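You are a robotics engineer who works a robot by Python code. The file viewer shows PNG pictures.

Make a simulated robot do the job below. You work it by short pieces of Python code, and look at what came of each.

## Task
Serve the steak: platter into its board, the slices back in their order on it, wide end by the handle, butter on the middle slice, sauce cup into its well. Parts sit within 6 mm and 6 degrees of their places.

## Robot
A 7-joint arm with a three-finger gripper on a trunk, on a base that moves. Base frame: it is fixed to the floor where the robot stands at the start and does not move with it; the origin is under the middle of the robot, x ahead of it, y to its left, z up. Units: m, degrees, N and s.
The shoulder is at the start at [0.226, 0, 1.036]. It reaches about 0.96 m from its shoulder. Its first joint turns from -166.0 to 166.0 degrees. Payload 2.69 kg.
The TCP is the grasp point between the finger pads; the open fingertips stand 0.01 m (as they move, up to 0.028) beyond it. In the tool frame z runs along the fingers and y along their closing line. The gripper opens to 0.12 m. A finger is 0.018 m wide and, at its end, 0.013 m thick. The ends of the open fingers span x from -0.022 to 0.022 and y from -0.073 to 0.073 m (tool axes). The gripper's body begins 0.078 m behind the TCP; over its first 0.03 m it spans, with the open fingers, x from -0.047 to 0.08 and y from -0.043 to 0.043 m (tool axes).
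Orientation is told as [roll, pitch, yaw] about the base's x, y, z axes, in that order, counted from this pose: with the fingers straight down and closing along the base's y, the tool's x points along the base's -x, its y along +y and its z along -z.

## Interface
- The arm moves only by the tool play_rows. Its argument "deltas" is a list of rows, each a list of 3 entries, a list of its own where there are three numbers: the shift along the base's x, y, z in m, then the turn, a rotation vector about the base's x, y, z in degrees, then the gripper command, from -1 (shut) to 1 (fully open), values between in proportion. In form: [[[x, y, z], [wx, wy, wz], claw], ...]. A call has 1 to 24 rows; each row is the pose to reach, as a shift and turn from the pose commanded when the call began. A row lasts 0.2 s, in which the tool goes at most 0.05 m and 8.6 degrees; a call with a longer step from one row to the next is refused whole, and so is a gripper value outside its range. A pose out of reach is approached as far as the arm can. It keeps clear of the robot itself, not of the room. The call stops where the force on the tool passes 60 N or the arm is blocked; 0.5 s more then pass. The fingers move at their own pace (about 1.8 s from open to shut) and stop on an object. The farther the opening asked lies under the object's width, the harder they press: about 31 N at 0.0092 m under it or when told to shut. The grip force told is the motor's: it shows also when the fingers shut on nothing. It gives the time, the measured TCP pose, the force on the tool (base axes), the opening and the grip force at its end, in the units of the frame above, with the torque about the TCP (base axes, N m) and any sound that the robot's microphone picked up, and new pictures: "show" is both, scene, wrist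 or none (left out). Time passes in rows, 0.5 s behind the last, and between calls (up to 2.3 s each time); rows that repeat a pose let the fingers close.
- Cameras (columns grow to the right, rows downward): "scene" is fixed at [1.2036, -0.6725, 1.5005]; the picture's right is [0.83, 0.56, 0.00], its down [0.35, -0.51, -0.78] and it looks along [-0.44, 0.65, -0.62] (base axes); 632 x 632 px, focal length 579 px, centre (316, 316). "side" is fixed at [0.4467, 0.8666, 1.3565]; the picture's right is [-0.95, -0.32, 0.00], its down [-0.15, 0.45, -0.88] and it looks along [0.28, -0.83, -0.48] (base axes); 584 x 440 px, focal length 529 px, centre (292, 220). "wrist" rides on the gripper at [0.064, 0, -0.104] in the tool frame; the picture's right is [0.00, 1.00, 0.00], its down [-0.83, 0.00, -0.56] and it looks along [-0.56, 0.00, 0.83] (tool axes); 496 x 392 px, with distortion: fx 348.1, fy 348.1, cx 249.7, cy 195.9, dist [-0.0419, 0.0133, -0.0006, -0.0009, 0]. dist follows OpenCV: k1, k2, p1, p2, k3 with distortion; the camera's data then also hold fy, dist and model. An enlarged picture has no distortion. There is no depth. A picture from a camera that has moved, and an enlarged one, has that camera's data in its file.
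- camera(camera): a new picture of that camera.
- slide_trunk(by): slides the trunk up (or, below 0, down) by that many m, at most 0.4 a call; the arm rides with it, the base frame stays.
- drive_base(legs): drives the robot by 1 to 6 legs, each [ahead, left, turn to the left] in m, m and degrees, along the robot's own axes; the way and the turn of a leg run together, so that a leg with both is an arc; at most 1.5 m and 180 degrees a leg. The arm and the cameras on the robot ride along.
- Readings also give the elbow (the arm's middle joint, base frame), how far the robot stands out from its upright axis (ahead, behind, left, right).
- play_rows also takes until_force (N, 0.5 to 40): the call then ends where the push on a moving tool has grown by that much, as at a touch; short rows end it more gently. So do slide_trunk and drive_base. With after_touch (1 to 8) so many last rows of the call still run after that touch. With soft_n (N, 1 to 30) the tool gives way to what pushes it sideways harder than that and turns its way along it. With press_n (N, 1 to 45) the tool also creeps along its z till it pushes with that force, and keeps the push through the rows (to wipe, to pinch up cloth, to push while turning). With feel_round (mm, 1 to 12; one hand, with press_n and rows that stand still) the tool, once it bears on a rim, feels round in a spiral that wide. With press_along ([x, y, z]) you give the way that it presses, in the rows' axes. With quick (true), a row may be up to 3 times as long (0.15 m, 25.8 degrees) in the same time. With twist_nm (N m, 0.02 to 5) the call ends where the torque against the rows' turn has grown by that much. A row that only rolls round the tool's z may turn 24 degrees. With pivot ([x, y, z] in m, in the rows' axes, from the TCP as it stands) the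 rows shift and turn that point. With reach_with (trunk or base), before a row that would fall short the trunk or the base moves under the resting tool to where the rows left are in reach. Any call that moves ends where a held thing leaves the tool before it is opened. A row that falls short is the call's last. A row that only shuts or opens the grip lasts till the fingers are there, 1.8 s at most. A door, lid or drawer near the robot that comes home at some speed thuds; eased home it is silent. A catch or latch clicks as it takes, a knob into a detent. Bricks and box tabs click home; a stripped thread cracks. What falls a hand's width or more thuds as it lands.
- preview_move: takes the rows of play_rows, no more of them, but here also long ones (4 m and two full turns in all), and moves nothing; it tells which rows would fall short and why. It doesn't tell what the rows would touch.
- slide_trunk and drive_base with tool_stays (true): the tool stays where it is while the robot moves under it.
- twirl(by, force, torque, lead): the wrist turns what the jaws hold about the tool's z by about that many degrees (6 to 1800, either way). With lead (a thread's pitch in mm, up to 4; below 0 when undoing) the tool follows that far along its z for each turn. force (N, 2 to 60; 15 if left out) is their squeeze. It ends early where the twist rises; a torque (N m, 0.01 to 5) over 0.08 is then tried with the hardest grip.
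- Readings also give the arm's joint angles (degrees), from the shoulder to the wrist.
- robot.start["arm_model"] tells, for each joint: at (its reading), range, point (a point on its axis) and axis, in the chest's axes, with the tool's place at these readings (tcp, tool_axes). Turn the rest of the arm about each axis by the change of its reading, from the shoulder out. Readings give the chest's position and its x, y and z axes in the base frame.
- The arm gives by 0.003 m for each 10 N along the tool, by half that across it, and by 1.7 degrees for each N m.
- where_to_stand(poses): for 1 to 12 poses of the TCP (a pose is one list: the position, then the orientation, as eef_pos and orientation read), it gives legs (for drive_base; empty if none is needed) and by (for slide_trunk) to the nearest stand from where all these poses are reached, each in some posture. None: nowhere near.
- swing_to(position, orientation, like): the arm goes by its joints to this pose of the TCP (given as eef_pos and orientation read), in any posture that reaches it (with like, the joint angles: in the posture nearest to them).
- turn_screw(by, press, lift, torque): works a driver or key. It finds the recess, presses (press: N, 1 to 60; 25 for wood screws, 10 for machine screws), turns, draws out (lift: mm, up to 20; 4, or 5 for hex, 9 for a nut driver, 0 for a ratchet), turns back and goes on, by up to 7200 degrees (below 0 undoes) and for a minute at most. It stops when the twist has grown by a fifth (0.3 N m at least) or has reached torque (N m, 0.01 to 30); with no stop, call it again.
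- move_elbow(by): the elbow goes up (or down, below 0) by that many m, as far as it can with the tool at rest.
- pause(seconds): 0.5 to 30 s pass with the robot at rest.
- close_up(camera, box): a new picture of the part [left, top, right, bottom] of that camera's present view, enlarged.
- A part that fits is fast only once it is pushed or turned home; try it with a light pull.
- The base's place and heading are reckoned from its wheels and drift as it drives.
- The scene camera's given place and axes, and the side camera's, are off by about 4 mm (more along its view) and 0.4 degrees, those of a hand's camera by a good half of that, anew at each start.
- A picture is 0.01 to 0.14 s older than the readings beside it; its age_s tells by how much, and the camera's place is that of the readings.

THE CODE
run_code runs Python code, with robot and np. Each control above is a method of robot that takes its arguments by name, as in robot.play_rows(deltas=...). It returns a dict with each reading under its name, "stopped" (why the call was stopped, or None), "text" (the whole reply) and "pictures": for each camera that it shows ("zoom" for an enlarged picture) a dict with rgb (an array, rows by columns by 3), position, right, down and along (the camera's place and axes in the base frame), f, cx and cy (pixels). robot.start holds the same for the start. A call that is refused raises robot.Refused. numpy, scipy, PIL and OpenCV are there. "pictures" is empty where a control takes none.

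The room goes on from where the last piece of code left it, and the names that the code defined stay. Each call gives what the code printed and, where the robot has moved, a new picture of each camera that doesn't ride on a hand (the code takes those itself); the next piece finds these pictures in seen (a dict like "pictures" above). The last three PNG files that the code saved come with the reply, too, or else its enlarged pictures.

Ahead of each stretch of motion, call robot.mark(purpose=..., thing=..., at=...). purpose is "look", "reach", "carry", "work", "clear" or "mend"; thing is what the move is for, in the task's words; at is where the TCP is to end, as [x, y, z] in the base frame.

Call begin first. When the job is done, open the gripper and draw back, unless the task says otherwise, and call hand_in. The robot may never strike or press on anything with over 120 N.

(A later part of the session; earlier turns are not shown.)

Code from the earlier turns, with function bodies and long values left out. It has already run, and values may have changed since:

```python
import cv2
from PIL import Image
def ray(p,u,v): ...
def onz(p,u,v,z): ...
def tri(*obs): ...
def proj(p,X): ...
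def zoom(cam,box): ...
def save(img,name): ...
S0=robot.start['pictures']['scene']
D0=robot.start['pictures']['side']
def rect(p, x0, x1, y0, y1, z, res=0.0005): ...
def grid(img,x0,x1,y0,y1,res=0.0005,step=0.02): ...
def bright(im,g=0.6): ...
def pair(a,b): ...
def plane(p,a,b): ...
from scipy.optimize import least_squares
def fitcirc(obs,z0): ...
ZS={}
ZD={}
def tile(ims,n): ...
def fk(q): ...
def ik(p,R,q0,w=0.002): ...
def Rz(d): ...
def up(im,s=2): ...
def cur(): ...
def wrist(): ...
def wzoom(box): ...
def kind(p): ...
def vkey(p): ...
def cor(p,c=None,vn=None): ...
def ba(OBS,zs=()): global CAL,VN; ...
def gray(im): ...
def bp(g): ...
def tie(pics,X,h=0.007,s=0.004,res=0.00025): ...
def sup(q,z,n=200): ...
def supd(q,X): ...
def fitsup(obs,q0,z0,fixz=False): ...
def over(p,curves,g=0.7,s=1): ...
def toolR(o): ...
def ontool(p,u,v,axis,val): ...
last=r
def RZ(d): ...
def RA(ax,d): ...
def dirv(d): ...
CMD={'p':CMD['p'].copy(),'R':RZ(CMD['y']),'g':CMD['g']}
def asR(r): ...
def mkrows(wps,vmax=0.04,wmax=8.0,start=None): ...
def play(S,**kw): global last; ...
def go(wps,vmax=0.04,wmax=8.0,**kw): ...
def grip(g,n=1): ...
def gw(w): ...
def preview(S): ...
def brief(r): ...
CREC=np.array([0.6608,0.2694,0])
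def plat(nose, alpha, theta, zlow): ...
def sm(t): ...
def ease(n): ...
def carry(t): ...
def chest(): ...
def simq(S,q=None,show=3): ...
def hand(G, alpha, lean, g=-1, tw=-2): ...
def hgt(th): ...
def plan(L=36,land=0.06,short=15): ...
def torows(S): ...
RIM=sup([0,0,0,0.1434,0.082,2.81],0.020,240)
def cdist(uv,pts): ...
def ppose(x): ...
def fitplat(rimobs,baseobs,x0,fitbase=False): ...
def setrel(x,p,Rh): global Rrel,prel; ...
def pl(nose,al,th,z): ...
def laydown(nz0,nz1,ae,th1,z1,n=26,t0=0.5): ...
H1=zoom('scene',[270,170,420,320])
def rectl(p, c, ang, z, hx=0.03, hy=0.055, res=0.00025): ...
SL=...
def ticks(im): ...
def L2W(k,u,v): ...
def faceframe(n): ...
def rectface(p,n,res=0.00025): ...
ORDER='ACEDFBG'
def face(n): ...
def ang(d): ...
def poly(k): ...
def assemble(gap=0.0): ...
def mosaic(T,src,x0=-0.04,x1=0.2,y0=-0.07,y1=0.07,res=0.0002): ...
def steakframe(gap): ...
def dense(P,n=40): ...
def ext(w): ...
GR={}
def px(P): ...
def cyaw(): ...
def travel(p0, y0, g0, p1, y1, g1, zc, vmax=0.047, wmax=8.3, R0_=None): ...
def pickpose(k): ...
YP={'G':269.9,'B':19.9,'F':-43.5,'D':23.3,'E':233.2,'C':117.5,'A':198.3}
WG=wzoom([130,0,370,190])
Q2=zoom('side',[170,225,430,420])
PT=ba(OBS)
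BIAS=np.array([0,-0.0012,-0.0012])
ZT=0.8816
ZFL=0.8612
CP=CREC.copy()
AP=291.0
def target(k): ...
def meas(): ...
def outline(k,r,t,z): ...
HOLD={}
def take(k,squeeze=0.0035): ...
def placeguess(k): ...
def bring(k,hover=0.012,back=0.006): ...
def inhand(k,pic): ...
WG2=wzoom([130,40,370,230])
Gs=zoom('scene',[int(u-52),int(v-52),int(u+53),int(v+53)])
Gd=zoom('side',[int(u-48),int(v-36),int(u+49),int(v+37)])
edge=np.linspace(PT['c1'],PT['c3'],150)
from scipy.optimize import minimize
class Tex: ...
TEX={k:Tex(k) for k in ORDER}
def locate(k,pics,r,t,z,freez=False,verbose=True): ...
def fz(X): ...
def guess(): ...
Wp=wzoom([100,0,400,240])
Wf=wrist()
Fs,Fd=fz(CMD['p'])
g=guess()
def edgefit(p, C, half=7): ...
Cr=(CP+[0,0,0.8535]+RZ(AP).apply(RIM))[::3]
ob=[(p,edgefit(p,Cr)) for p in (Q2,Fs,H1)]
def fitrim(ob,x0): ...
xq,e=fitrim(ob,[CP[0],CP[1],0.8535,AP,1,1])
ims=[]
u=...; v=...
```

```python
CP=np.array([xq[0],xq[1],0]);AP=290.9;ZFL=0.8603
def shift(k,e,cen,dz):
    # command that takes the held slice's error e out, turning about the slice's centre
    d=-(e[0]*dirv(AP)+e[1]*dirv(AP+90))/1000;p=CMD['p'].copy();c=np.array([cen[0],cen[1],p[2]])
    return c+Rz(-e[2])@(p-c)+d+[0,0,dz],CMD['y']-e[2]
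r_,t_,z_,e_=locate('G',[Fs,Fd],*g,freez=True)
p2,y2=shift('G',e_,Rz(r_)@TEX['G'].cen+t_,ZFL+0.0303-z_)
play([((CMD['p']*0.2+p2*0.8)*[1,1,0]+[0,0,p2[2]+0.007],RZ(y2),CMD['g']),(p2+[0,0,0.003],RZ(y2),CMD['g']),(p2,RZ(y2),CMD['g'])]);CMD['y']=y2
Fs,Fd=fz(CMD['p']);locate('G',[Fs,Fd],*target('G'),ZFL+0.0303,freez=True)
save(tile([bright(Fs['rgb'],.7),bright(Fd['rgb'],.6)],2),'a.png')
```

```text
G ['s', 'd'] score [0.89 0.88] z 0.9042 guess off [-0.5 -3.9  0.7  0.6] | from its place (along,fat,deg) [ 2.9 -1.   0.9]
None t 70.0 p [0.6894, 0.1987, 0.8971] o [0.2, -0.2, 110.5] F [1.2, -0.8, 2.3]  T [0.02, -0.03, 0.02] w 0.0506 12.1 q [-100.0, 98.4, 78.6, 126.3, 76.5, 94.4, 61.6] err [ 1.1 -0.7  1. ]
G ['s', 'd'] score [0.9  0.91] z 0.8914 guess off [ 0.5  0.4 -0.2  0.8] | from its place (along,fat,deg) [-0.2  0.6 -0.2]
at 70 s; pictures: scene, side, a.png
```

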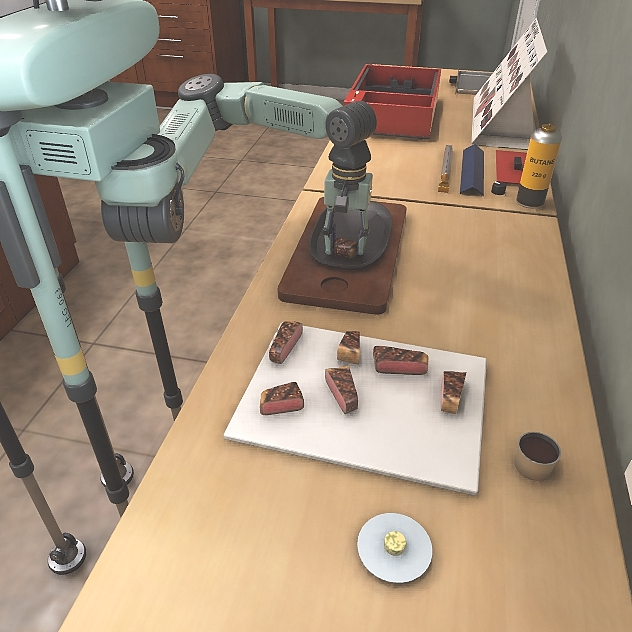

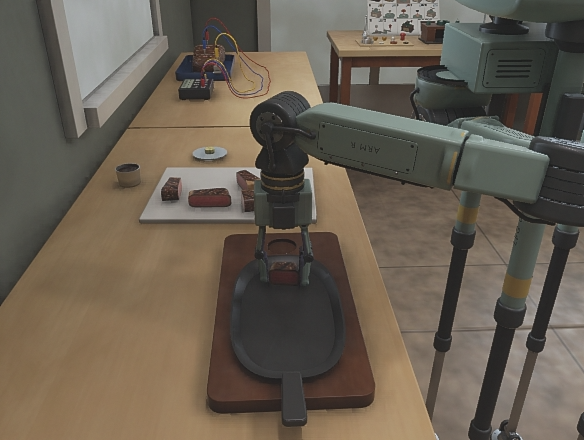

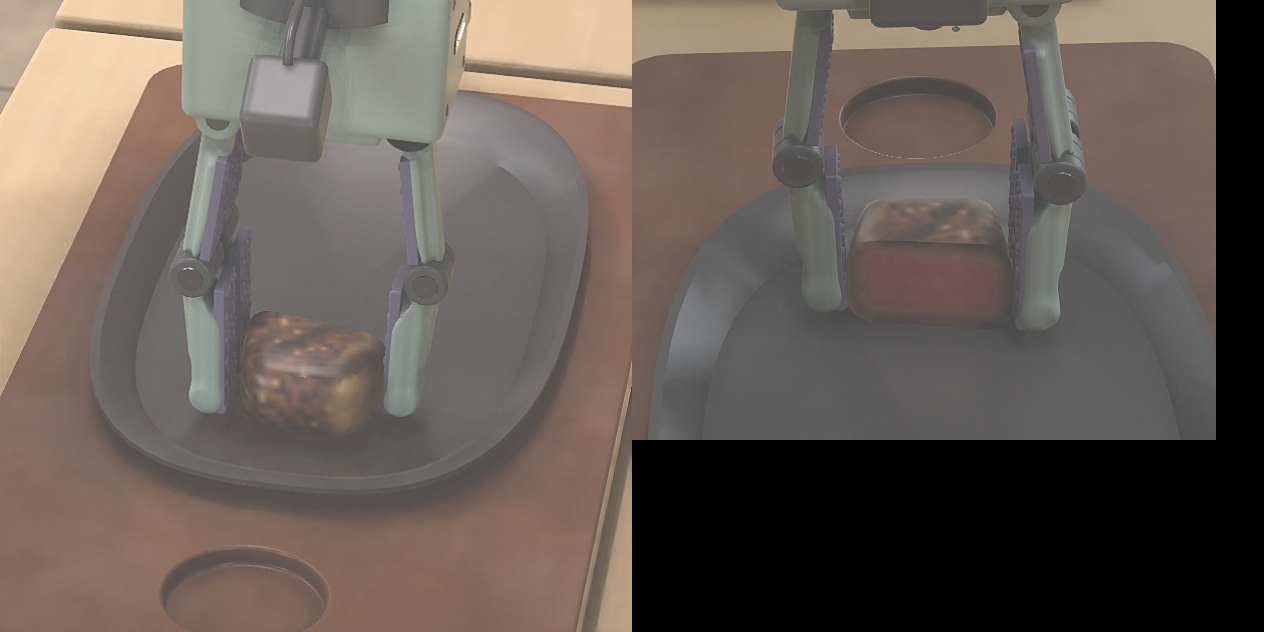

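```python
ZTOP=0.8911;OFFP=-0.0026*dirv(AP)+0.0006*dirv(AP+90)
def placeguess(k):
    r,t=target(k);p=Rz(r)@HOLD['p']+t+OFFP;p[2]=ZTOP-HOLD['dz'];return p,(HOLD['y']+r)%360
def release(thing='slice',extra=0.011):
    p=CMD['p']+[0,0,0.04];robot.mark(purpose='clear',thing=thing,at=[round(float(v),3) for v in p])
    grip(gw(last['grip_width']+extra))
def reach(k,margin=0.014,stop=0.0):
    pk=pickpose(k)-BIAS;g0=CMD['g'];g1=gw(GR[k]['w']+margin);p0=CMD['p'].copy();p1=p0+[0,0,0.036]
    robot.mark(purpose='reach',thing='slice',at=[round(float(v),3) for v in pk])
    R=RZ(YP[k])
    S=[(p0+[0,0,0.014],CMD['R'],g0),(p1,CMD['R'],g0)]+travel(p1,CMD['y'],g0,pk+[0,0,0.045],YP[k],g1,0.95)
    S+=[(pk+[0,0,h],R,g1) for h in (0.036,0.022,0.009,0.0) if h>=stop]
    play(S);CMD['y']=YP[k]
def close(k,squeeze=0.003):
    ps=[np.array(last['eef_pos'])];grip(gw(GR[k]['w']-squeeze));ps.append(np.array(last['eef_pos']));ps.append(CMD['p']+BIAS)
    p=np.mean(ps,0);HOLD.update(k=k,p=p,y=last['orientation'][2],dz=ZT-p[2])
def bring(k,hover=0.012,back=0.006):
    pp,yp=placeguess(k);robot.mark(purpose='carry',thing='slice',at=[round(float(v),3) for v in pp])
    p0=CMD['p'].copy();p1=p0+[0,0,0.042];ph=pp-BIAS+back*dirv(AP+180)
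    S=[(p0+[0,0,0.016],CMD['R'],CMD['g']),(p1,CMD['R'],CMD['g'])]+travel(p1,YP[k],CMD['g'],ph+[0,0,0.046],yp,CMD['g'],0.96)+[(ph+[0,0,0.032],RZ(yp),CMD['g']),(ph+[0,0,hover+0.007],RZ(yp),CMD['g']),(ph+[0,0,hover],RZ(yp),CMD['g'])]
    play(S);CMD['y']=yp
def look(k,nb):
    global Wp,Fs,Fd,LH,LN,LWH,LWN
    Wp=wzoom([80,0,420,250]);Fs,Fd=fz(CMD['p']-[0,0,0.01]);g=guess();g=(g[0],g[1]-OFFP,g[2])
    LH=locate(k,[Fs,Fd],*g,freez=True);LWH=locate(k,[Wp],*g)
    LN=locate(nb,[Fs],*target(nb),ZTOP);r,t=target(nb);LWN=locate(nb,[Wp],r,t+OFFP,ZTOP)
    print('relative: fixed',np.round(LH[3]-LN[3],1),'wrist',np.round(LWH[3]-LWN[3],1))
    save(tile([bright(Fs['rgb'],.7),bright(Fd['rgb'],.6),over(Wp,[outline(k,*LWH[:3]),outline(nb,*LWN[:3])],.7)],3),'a.png')
release();reach('B',0.013);close('B')
if not last['stopped'] and last['grasp_force']>4:
    bring('B');look('B','G')
```

```text
None t 70.8 p [0.6893, 0.1982, 0.8959] o [0.2, -0.2, 110.5] F [-0.3, 0.0, 0.7] [0.05, 0.13, 1.12] T [0.01, -0.03, -0.03] w 0.0617 0.1 q [-100.1, 98.4, 78.7, 126.3, 76.6, 94.3, 61.6] err [ 1.  -1.2 -0.2]
None t 74.9 p [0.857, -0.0515, 0.8856] o [0.3, 0.0, 20.0] F [0.5, -0.7, 0.0]  T [-0.01, 0.01, -0.02] w 0.0682 0.0 q [-52.7, 97.8, 79.9, 125.0, 77.9, 93.9, 106.3] err [ 1.1 -1.3 -1.7]
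None t 75.6 p [0.8569, -0.0515, 0.8856] o [0.3, 0.0, 20.0] F [0.1, 0.0, 0.5] [-0.44, 0.19, 0.34] T [-0.01, -0.02, 0.01] w 0.0576 12.6 q [-52.7, 97.8, 79.9, 125.0, 77.9, 93.9, 106.3] err [ 1.  -1.3 -1.7]
None t 79.4 p [0.6775, 0.2328, 0.9077] o [0.2, 0.0, 111.1] F [-0.1, 0.0, -0.2]  T [0.03, -0.06, 0.04] w 0.0576 12.5 q [-101.8, 98.5, 77.6, 121.3, 76.1, 96.2, 67.4] err [ 0.4 -1.5 -0.8]
B ['s', 'd'] score [0.92 0.92] z 0.9036 guess off [ 1.6  1.8 -0.6  0.1] | from its place (along,fat,deg) [-6.7  2.4 -0.5]
B ['w'] score [0.91] z 0.9035 guess off [ 2.5  4.6 -0.9] | from its place (along,fat,deg) [-9.   4.3 -0.8]
G ['s'] score [0.93] z 0.8911 guess off [0.4 1.  0.2] | from its place (along,fat,deg) [-0.8  0.7  0.2]
G ['w'] score [0.84] z 0.8911 guess off [ 1.7 -0.4 -0.1] | from its place (along,fat,deg) [-1.6  2.1 -0.1]
relative: fixed [-5.9  1.8 -0.7] wrist [-7.3  2.2 -0.7]
at 79 s; pictures: scene, side, a.png
```

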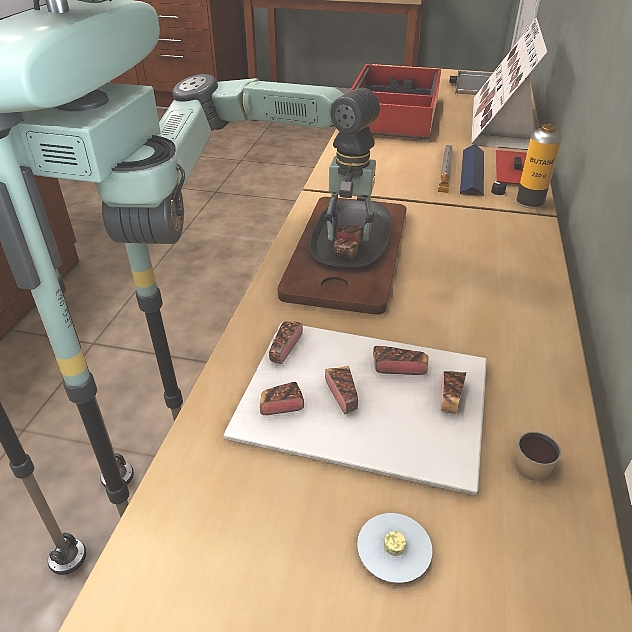

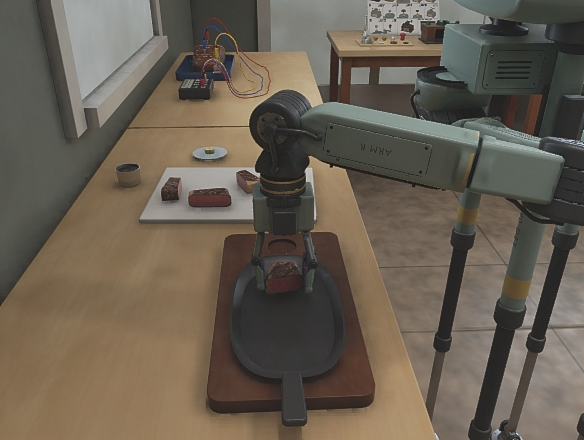

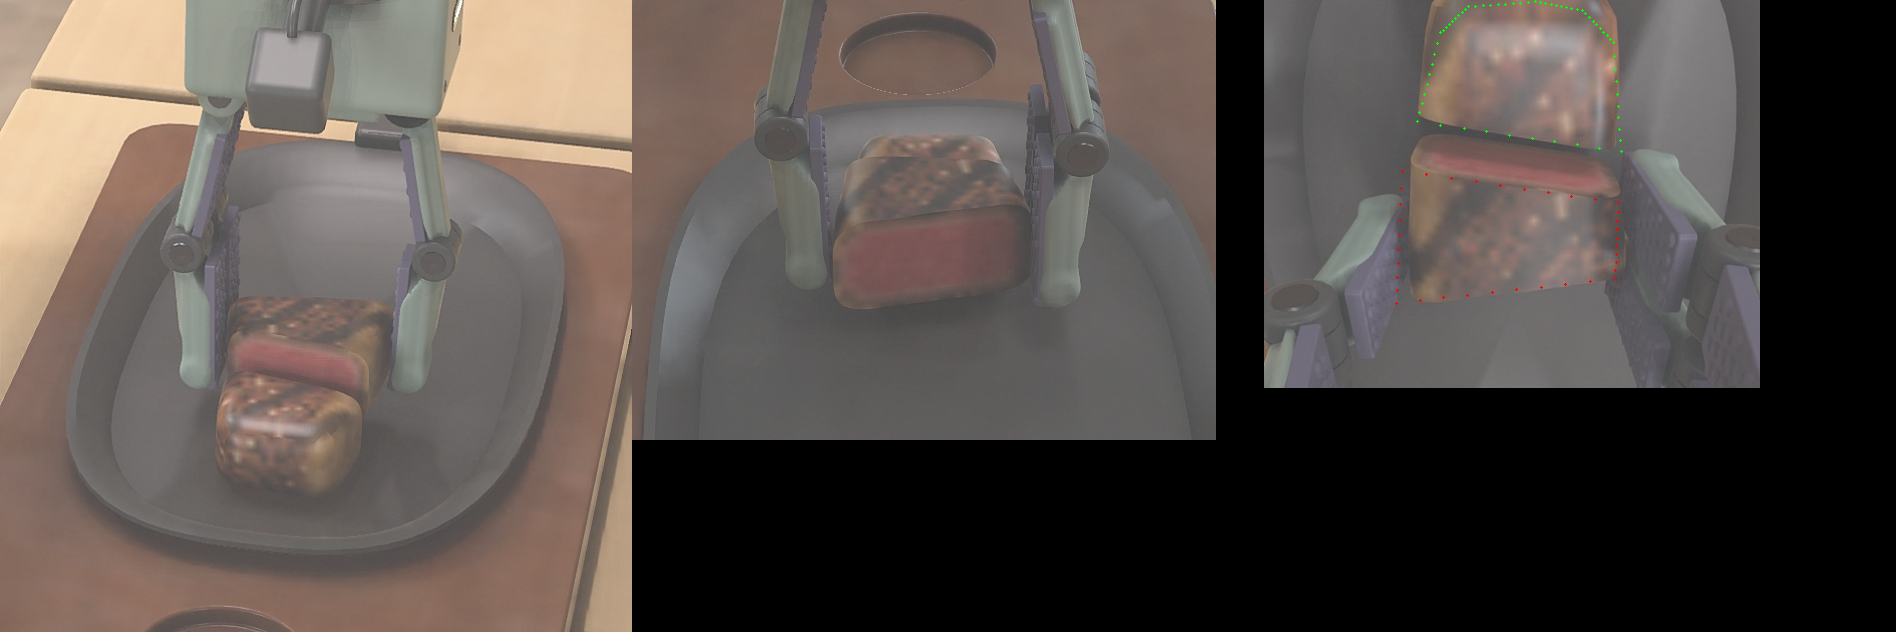

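```python
def setdown(k,e):
    r_,t_,z_,_=LH;p2,y2=shift(k,e,Rz(r_)@TEX[k].cen+t_,ZTOP-z_);p0=CMD['p'].copy();R=RZ(y2);g=CMD['g'];b=dirv(AP+180)
    play([(p2+0.004*b+[0,0,0.006],R,g),(p2+0.0015*b+[0,0,0.0025],R,g),(p2+[0,0,0.0015],R,g),(p2,R,g)]);CMD['y']=y2
def check(k,nb):
    global Wp,Fs,Fd,LH
    Wp=wzoom([80,0,420,250]);Fs,Fd=fz(CMD['p']-[0,0,0.005])
    LH=locate(k,[Fs,Fd],*target(k),ZTOP,freez=True);r,t=target(k);a=locate(k,[Wp],r,t+OFFP,ZTOP);r,t=target(nb);b=locate(nb,[Wp],r,t+OFFP,ZTOP);locate(nb,[Fs],*target(nb),ZTOP)
    print('relative wrist',np.round(a[3]-b[3],1))
    save(tile([bright(Fs['rgb'],.7),up(bright(Wp['rgb'],.7),1.6)],2),'a.png')
setdown('B',[-6.8,1.4,-0.6]);check('B','G')
```

```text
None t 80.5 p [0.6779, 0.2249, 0.8956] o [0.3, 0.0, 111.7] F [0.3, -0.4, -0.7]  T [0.02, 0.01, 0.02] w 0.0576 12.1 q [-101.8, 97.9, 78.8, 123.0, 77.1, 95.2, 65.5] err [-0.2 -2.5 -0.4]
B ['s', 'd'] score [0.94 0.93] z 0.8923 guess off [ 1.   0.4 -0.   1.2] | from its place (along,fat,deg) [ 0.  1. -0.]
B ['w'] score [0.92] z 0.8911 guess off [ 1.6 -0.4 -0. ] | from its place (along,fat,deg) [-1.7  1.9 -0. ]
G ['w'] score [0.81] z 0.8911 guess off [ 1.  -1.1 -0.6] | from its place (along,fat,deg) [-1.2  1.2 -0.6]
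G ['s'] score [0.91] z 0.8911 guess off [0.3 0.9 0.2] | from its place (along,fat,deg) [-0.8  0.6  0.2]
relative wrist [-0.4  0.8  0.6]
at 81 s; pictures: scene, side, a.png
```

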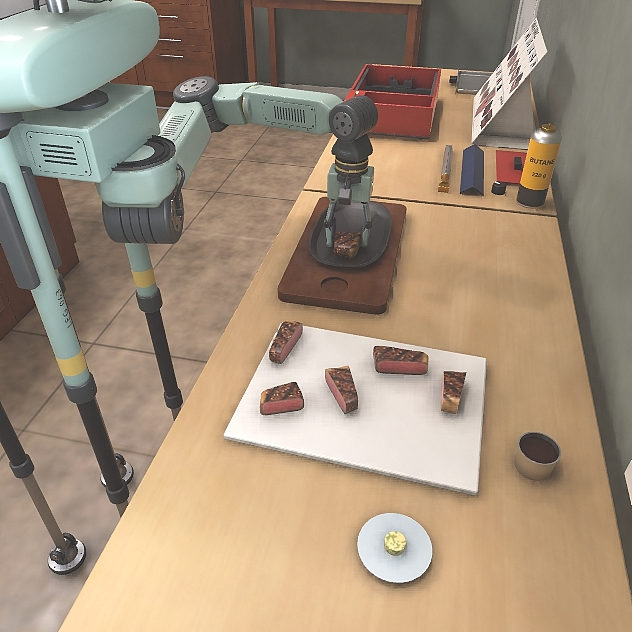

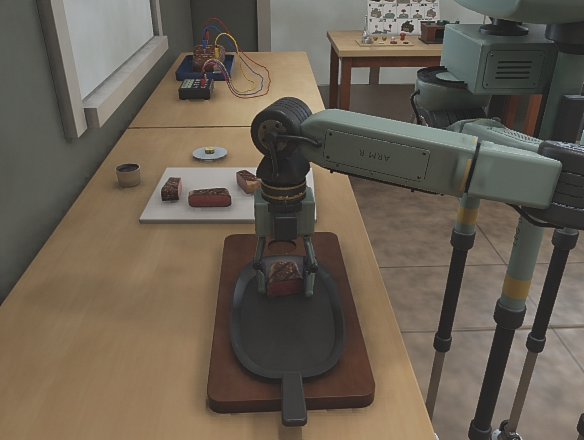

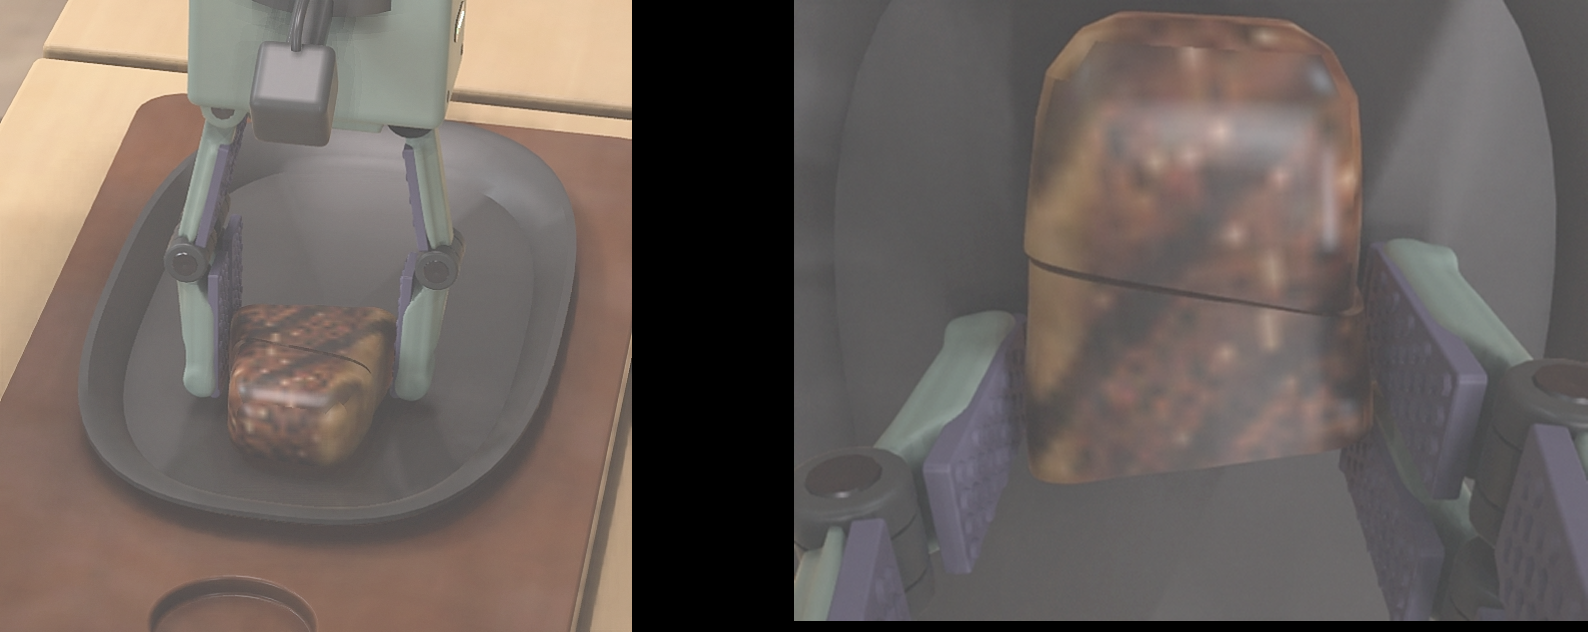

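```python
ZTOP=0.8910
BIAS=np.array([0.0006,-0.0014,-0.0013])
def cycle(k,nb,margin=0.015):
    release();reach(k,margin)
    if last['stopped']: return
    close(k)
    if not last['stopped'] and last['grasp_force']>4:
        bring(k);look(k,nb)
cycle('F','B')
```

```text
None t 81.1 p [0.678, 0.2248, 0.8956] o [0.3, 0.0, 111.7] F [0.3, -0.4, 0.2] [-0.09, 0.22, -0.44] T [0.0, 0.02, -0.01] w 0.0684 0.0 q [-101.8, 97.9, 78.8, 123.0, 77.2, 95.2, 65.5] err [-0.1 -2.6 -0.4]
None t 87.2 p [0.8252, -0.2132, 0.8845] o [0.1, -0.1, -43.6] F [-0.1, -0.2, -0.8]  T [-0.01, -0.01, 0.02] w 0.0805 0.0 q [-29.9, 98.8, 80.1, 129.3, 77.0, 92.0, 142.9] err [ 0.7 -0.6 -1.7]
None t 88.0 p [0.8255, -0.2148, 0.8856] o [0.1, -0.2, -43.6] F [0.5, 0.8, 1.2] [0.29, -0.12, 0.56] T [-0.02, 0.02, -0.02] w 0.0664 11.4 q [-29.9, 98.9, 80.0, 129.3, 76.9, 92.0, 142.9] err [ 1.  -2.2 -0.6]
None t 93.7 p [0.6682, 0.2567, 0.9066] o [0.6, -0.3, 110.8] F [-0.6, 0.0, 0.0]  T [-0.02, -0.02, -0.02] w 0.0664 10.1 q [-103.2, 100.8, 79.6, 118.4, 75.7, 94.4, 72.2] err [ 0.7 -1.5 -1.1]
F ['s', 'd'] score [0.87 0.95] z 0.9058 guess off [-0.5 -0.2 -0.1  2.6] | from its place (along,fat,deg) [-5.9 -0.4 -0.1]
F ['w'] score [0.89] z 0.9032 guess off [-0.1  1.1 -0.7] | from its place (along,fat,deg) [-6.9  0.3 -0.7]
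B ['s'] score [0.95] z 0.891 guess off [1.2 1.  0.4] | from its place (along,fat,deg) [-0.5  1.4  0.4]
B ['w'] score [0.94] z 0.891 guess off [ 2.4 -2.5  0. ] | from its place (along,fat,deg) [0.6 2.  0. ]
relative: fixed [-5.4 -1.9 -0.5] wrist [-7.5 -1.7 -0.8]
at 94 s; pictures: scene, side, a.png
```

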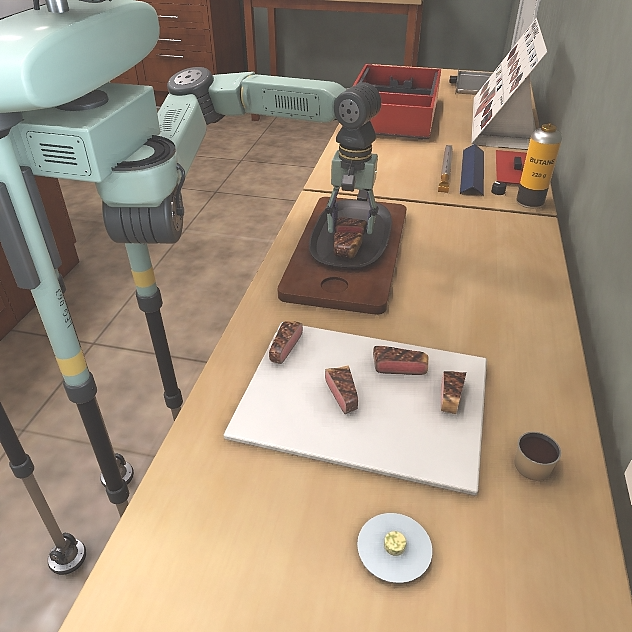

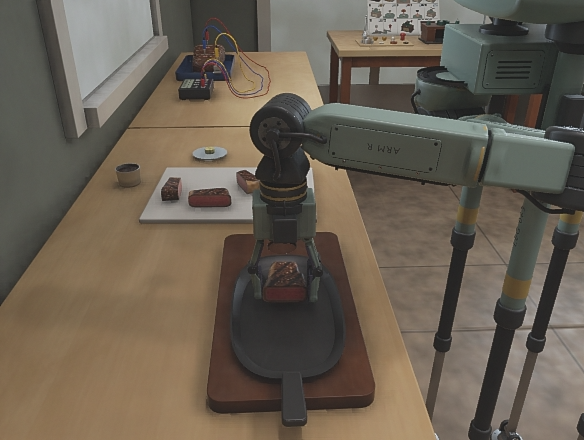

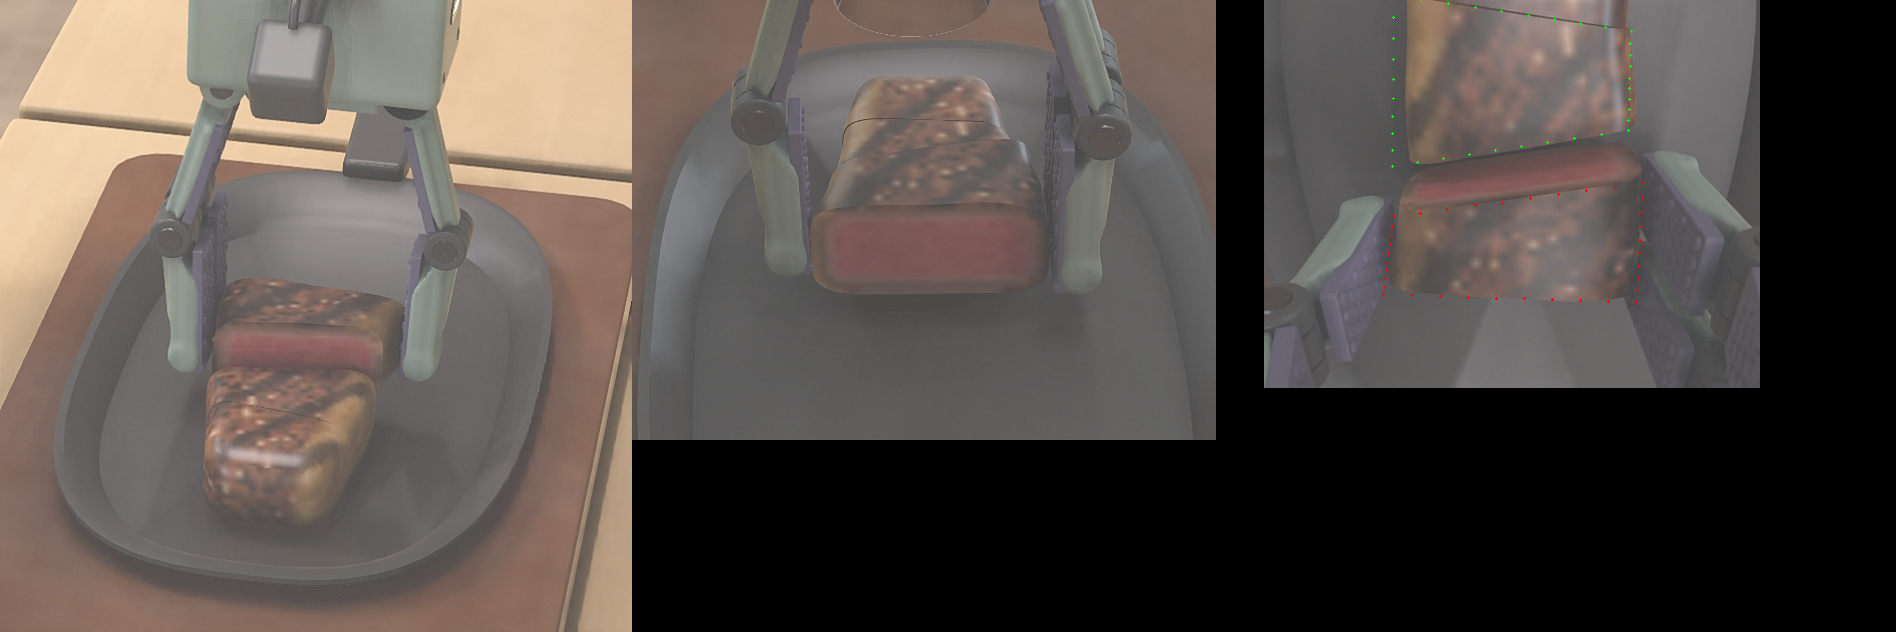

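```python
LH=(LH[0],LH[1],0.9052,LH[3])
setdown('F',[-6.1,-0.2,-0.6]);check('F','B')
```

```text
None t 94.7 p [0.6698, 0.2512, 0.8958] o [0.2, -0.2, 111.7] F [-1.5, 0.1, 5.6]  T [0.05, -0.07, -0.01] w 0.0664 11.0 q [-103.1, 100.0, 80.9, 119.6, 76.9, 93.2, 70.4] err [ 0.  -1.3  2.3]
F ['s', 'd'] score [0.88 0.95] z 0.8917 guess off [-0.   1.1  0.5  0.7] | from its place (along,fat,deg) [-1.1  0.4  0.5]
F ['w'] score [0.88] z 0.891 guess off [-0.4  0.2  0.3] | from its place (along,fat,deg) [-2.9  0.3  0.3]
B ['w'] score [0.94] z 0.891 guess off [ 1.1 -1.4 -0. ] | from its place (along,fat,deg) [-0.9  1.2 -0. ]
B ['s'] score [0.95] z 0.891 guess off [1.1 1.  0.3] | from its place (along,fat,deg) [-0.5  1.4  0.3]
relative wrist [-2.  -0.8  0.3]
at 95 s; pictures: scene, side, a.png
```

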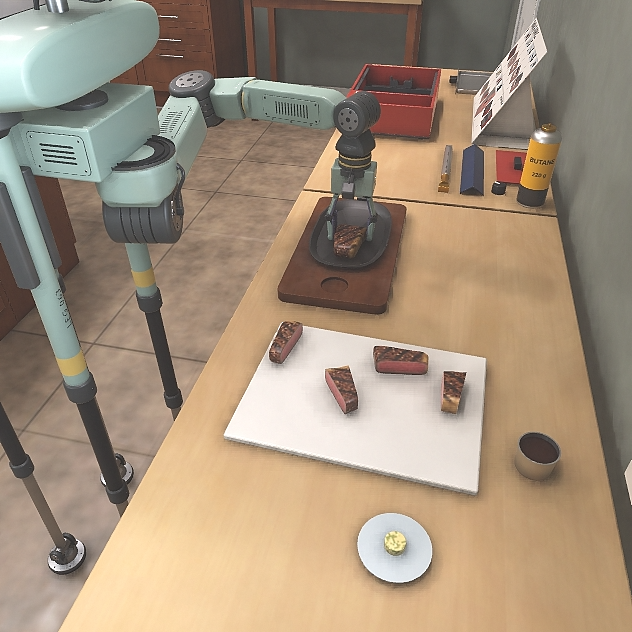

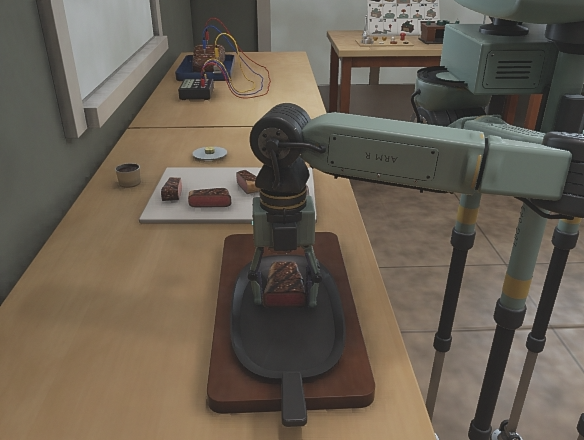

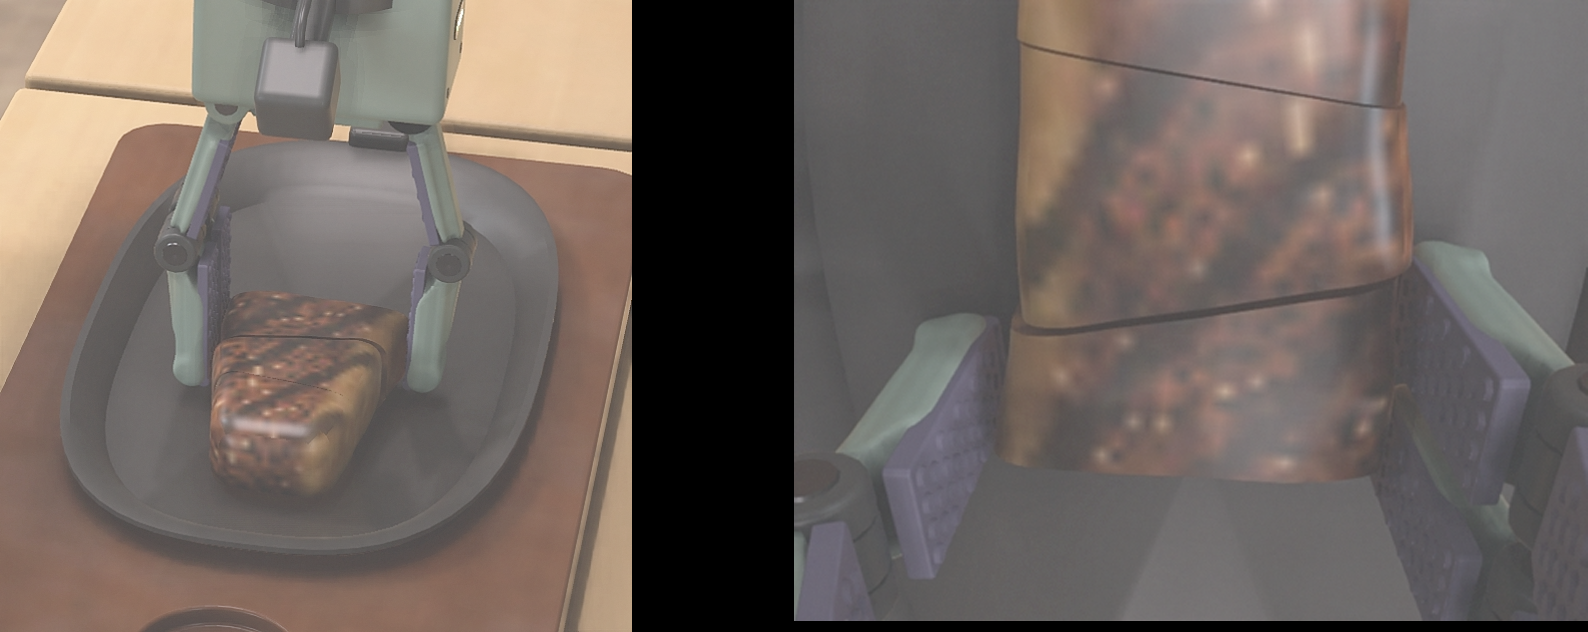

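```python
ZTOP=0.8916
cycle('D','F')
```

```text
None t 96.1 p [0.6699, 0.2512, 0.8959] o [0.4, 0.0, 111.6] F [0.5, 0.0, 0.4] [-0.03, -0.17, 0.26] T [-0.02, -0.01, 0.0] w 0.0769 0.1 q [-103.1, 100.0, 80.9, 119.5, 76.7, 93.3, 70.5] err [ 0.1 -1.3  2.4]
None t 100.2 p [1.0383, -0.0541, 0.8828] o [0.2, -0.4, 23.4] F [0.0, -0.2, -0.7]  T [0.01, -0.02, 0.02] w 0.0892 0.0 q [-30.3, 99.1, 87.4, 87.1, 81.4, 93.2, 119.0] err [ 0.6 -3.1 -2.1]
None t 100.9 p [1.0385, -0.054, 0.883] o [0.2, -0.4, 23.4] F [0.3, 0.6, 0.6] [0.01, 0.08, 0.03] T [-0.02, 0.01, -0.02] w 0.0743 7.9 q [-30.3, 99.2, 87.4, 87.1, 81.4, 93.2, 119.0] err [ 0.8 -3.  -1.9]
None t 105.0 p [0.6579, 0.2867, 0.905] o [0.2, -0.2, 111.0] F [0.9, 0.2, -0.5]  T [0.01, -0.01, 0.01] w 0.0743 7.8 q [-104.0, 99.5, 79.9, 114.0, 77.3, 95.4, 77.3] err [ 0.9 -2.9 -1.4]
D ['s', 'd'] score [0.93 0.93] z 0.904 guess off [ 0.9  1.3 -2.4  0.6] | from its place (along,fat,deg) [-5.4  1.  -2.4]
D ['w'] score [0.89] z 0.9035 guess off [ 1.   3.  -2.7] | from its place (along,fat,deg) [-6.9  1.7 -2.6]
F ['s'] score [0.9] z 0.8916 guess off [0.5 1.  0.5] | from its place (along,fat,deg) [-0.7  0.9  0.5]
F ['w'] score [0.92] z 0.8916 guess off [ 0.8 -0.4  0. ] | from its place (along,fat,deg) [-1.9  1.2  0. ]
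relative: fixed [-4.7  0.2 -2.9] wrist [-5.   0.6 -2.7]
at 105 s; pictures: scene, side, a.png
```

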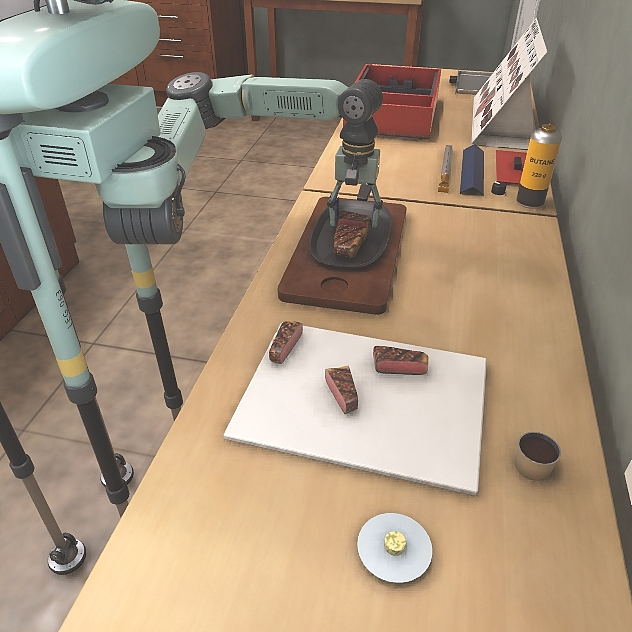

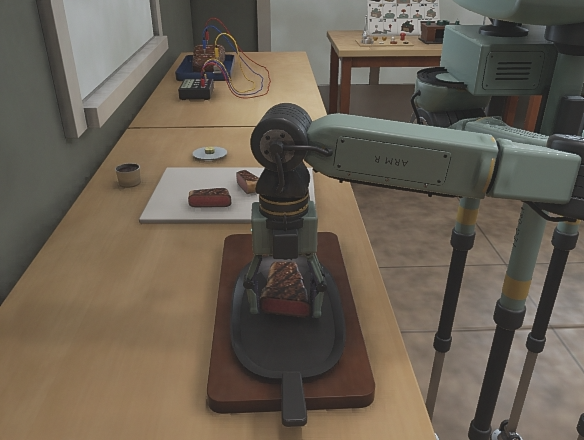

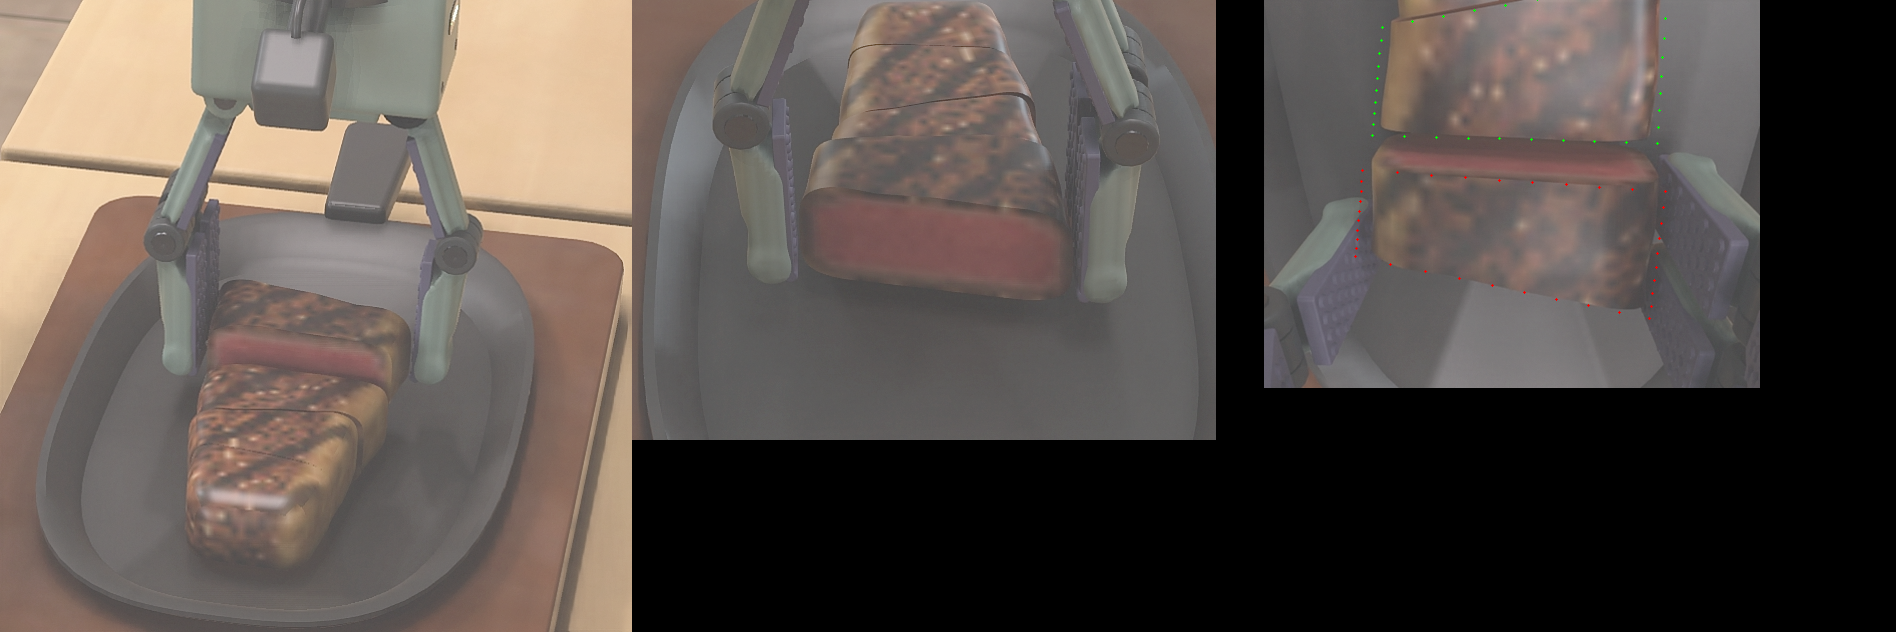

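```python
def topview(p,c,z,hx=0.05,ha=0.03,res=0.0001):
    # picture: right = lean side (-u), down = toward the handle
    A,B=np.meshgrid(np.arange(ha,-ha,-res),np.arange(hx,-hx,-res),indexing='ij')
    P=np.array([c[0],c[1],z])+A.reshape(-1,1)*dirv(AP)+B.reshape(-1,1)*dirv(AP+90)
    uv=proj(cor(p),P).astype(np.float32).reshape(A.shape+(2,));return bright(cv2.remap(p['rgb'],uv[...,0],uv[...,1],cv2.INTER_CUBIC),.65)
def edges(k,nb):
    global CEN
    CEN=Rz(LWH[0])@face(k+'R')[0]+LWH[1]
    a=topview(Wp,CEN,ZTOP,ha=0.02);b=topview(Wp,CEN,LWH[2],ha=0.035)[150:]
    save(np.vstack([a,b]),'a.png')
edges('D','F')
```

```text
at 105 s; pictures: a.png
```

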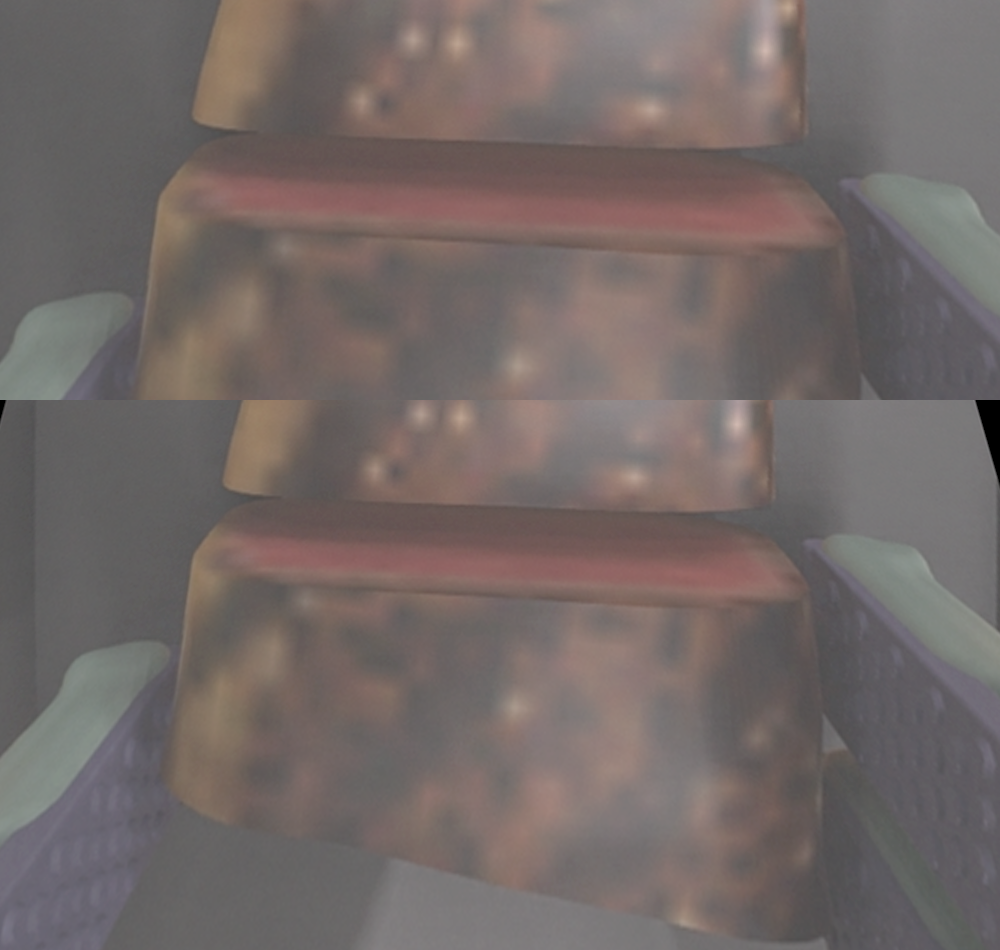

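```python
setdown('D',[-5.0,0.0,-0.7]);check('D','F')
```

```text
None t 105.9 p [0.6594, 0.2842, 0.8915] o [0.2, -0.3, 111.7] F [0.0, -0.4, -1.3]  T [0.02, 0.03, -0.03] w 0.0743 7.3 q [-104.0, 98.9, 81.1, 115.2, 78.4, 94.4, 75.6] err [ 0.7 -0.7 -2.5]
D ['s', 'd'] score [0.94 0.94] z 0.893 guess off [ 0.8  1.8 -1.5  1.4] | from its place (along,fat,deg) [-1.4  1.4 -1.5]
D ['w'] score [0.89] z 0.8916 guess off [ 0.1  1.2 -1.9] | from its place (along,fat,deg) [-3.7  1.1 -1.9]
F ['w'] score [0.91] z 0.8916 guess off [-0.2 -0.5  0.2] | from its place (along,fat,deg) [-2.2  0.2  0.2]
F ['s'] score [0.89] z 0.8916 guess off [0.5 1.  0.5] | from its place (along,fat,deg) [-0.7  0.8  0.5]
relative wrist [-1.5  0.9 -2.1]
at 106 s; pictures: scene, side, a.png
```

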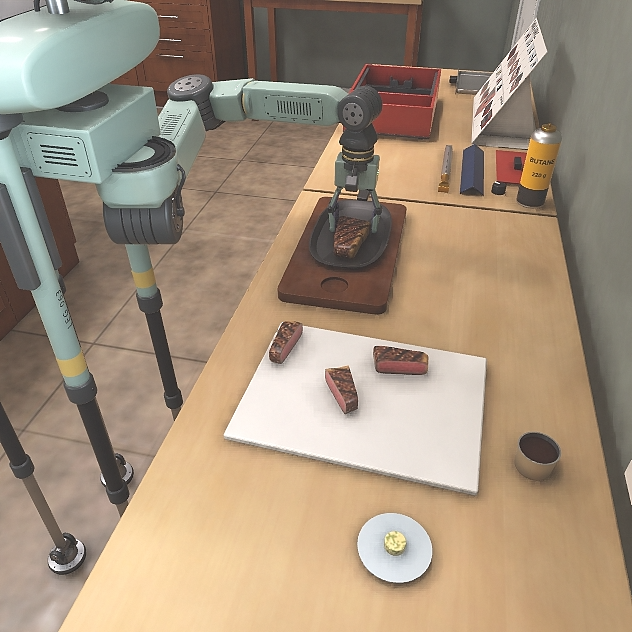

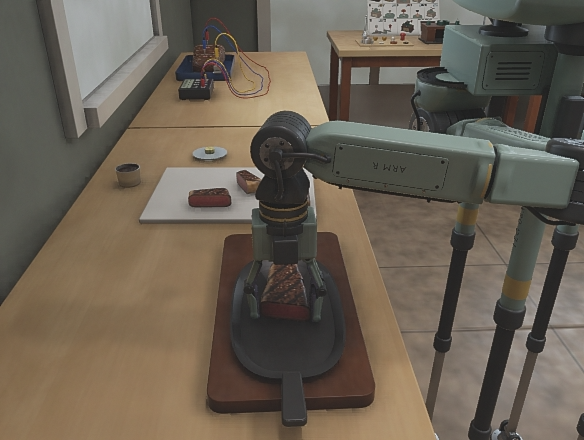

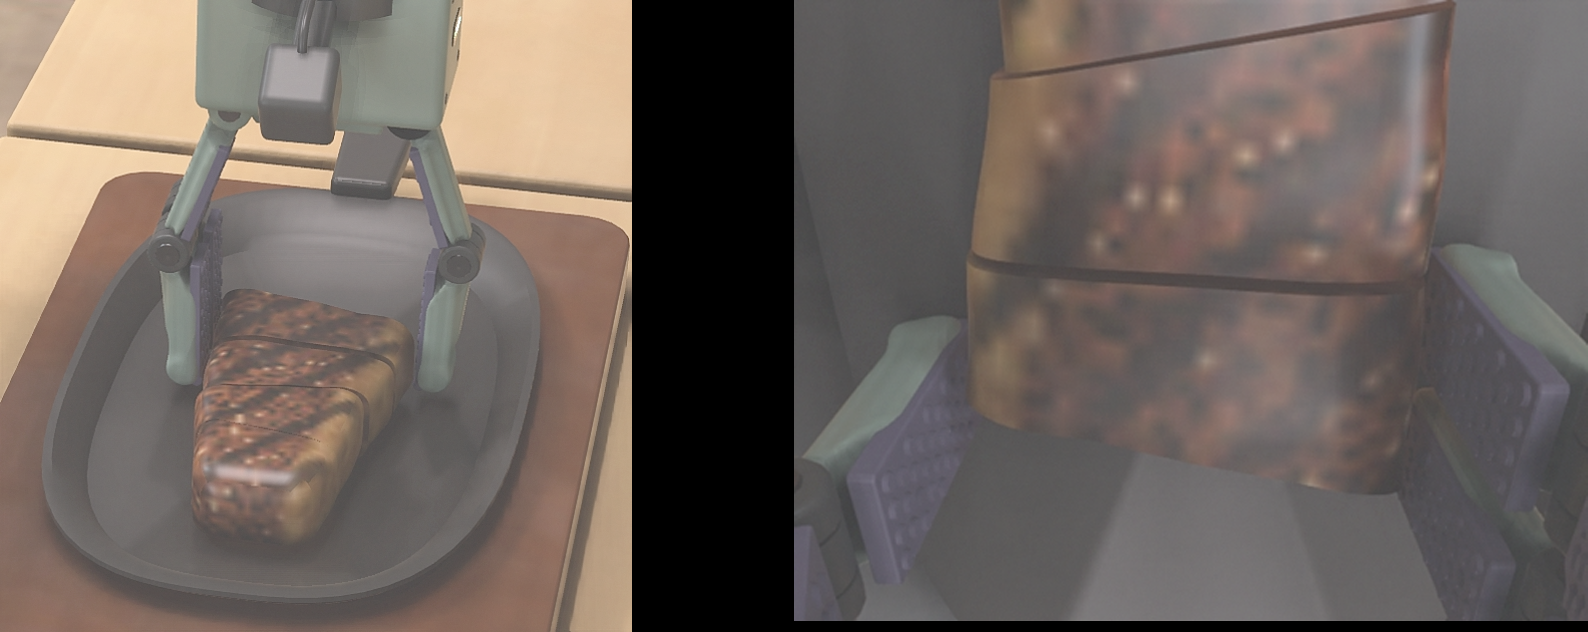

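```python
play([(CMD['p']+0.0008*dirv(AP)+[0,0,-0.0013],CMD['R'],CMD['g'])])
ZTOP=0.8914
def cycle(k,nb,margin=0.015):
    release();reach(k,margin)
    if last['stopped']: return
    close(k,0.0038)
    if not last['stopped'] and last['grasp_force']>4:
        bring(k,back=0.008);look(k,nb);im=np.array(Image.open('a.png'));save(im,'b.png');edges(k,nb)
cycle('E','D')
```

```text
None t 106.2 p [0.6595, 0.284, 0.8914] o [0.1, -0.3, 111.7] F [-0.7, 1.3, 3.5]  T [-0.01, 0.08, 0.01] w 0.0743 7.7 q [-104.0, 98.8, 81.1, 115.2, 78.4, 94.4, 75.5] err [ 0.6 -0.2 -1.3]
None t 106.8 p [0.6597, 0.2829, 0.8922] o [0.2, -0.3, 111.7] F [-0.5, -0.1, -0.3] [0.06, 0.04, 0.85] T [-0.02, 0.01, 0.04] w 0.0847 0.1 q [-104.0, 98.8, 81.2, 115.3, 78.5, 94.3, 75.5] err [ 0.8 -1.3 -0.5]
None t 111.7 p [0.8893, -0.1448, 0.8819] o [0.2, -0.4, -126.8] F [0.1, -0.7, 0.0]  T [-0.01, 0.02, -0.02] w 0.0955 0.1 q [-37.8, 107.0, 86.4, 119.9, 73.3, 84.2, -115.4] err [ 0.6 -2.1 -1.7]
None t 112.4 p [0.8891, -0.1448, 0.8822] o [0.2, -0.4, -126.8] F [-0.7, 0.0, 0.9] [-0.01, 0.08, 0.25] T [0.01, 0.03, 0.01] w 0.0828 17.9 q [-37.8, 107.0, 86.4, 119.9, 73.3, 84.2, -115.4] err [ 0.4 -2.1 -1.4]
None t 117.0 p [0.6473, 0.3112, 0.9039] o [0.2, 0.1, 111.1] F [-0.4, 0.7, -1.5]  T [-0.03, -0.02, -0.01] w 0.0828 17.1 q [-104.4, 99.0, 80.5, 110.2, 78.1, 96.0, 81.3] err [ 1.1 -1.5 -1.3]
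E ['s', 'd'] score [0.89 0.92] z 0.9039 guess off [-0.8 -1.9  1.1  0.5] | from its place (along,fat,deg) [-6.3 -1.   1.4]
E ['w'] score [0.89] z 0.9034 guess off [-0.9  1.   1.4] | from its place (along,fat,deg) [-9.1 -0.   1.6]
D ['s'] score [0.96] z 0.8914 guess off [ 0.7  2.  -2.5] | from its place (along,fat,deg) [-1.6  1.3 -2.5]
D ['w'] score [0.93] z 0.8914 guess off [ 1.   1.3 -1.3] | from its place (along,fat,deg) [-3.5  2.  -1.3]
relative: fixed [-4.7 -2.4  3.9] wrist [-5.6 -2.1  2.9]
at 117 s; pictures: scene, side, b.png, a.png
```

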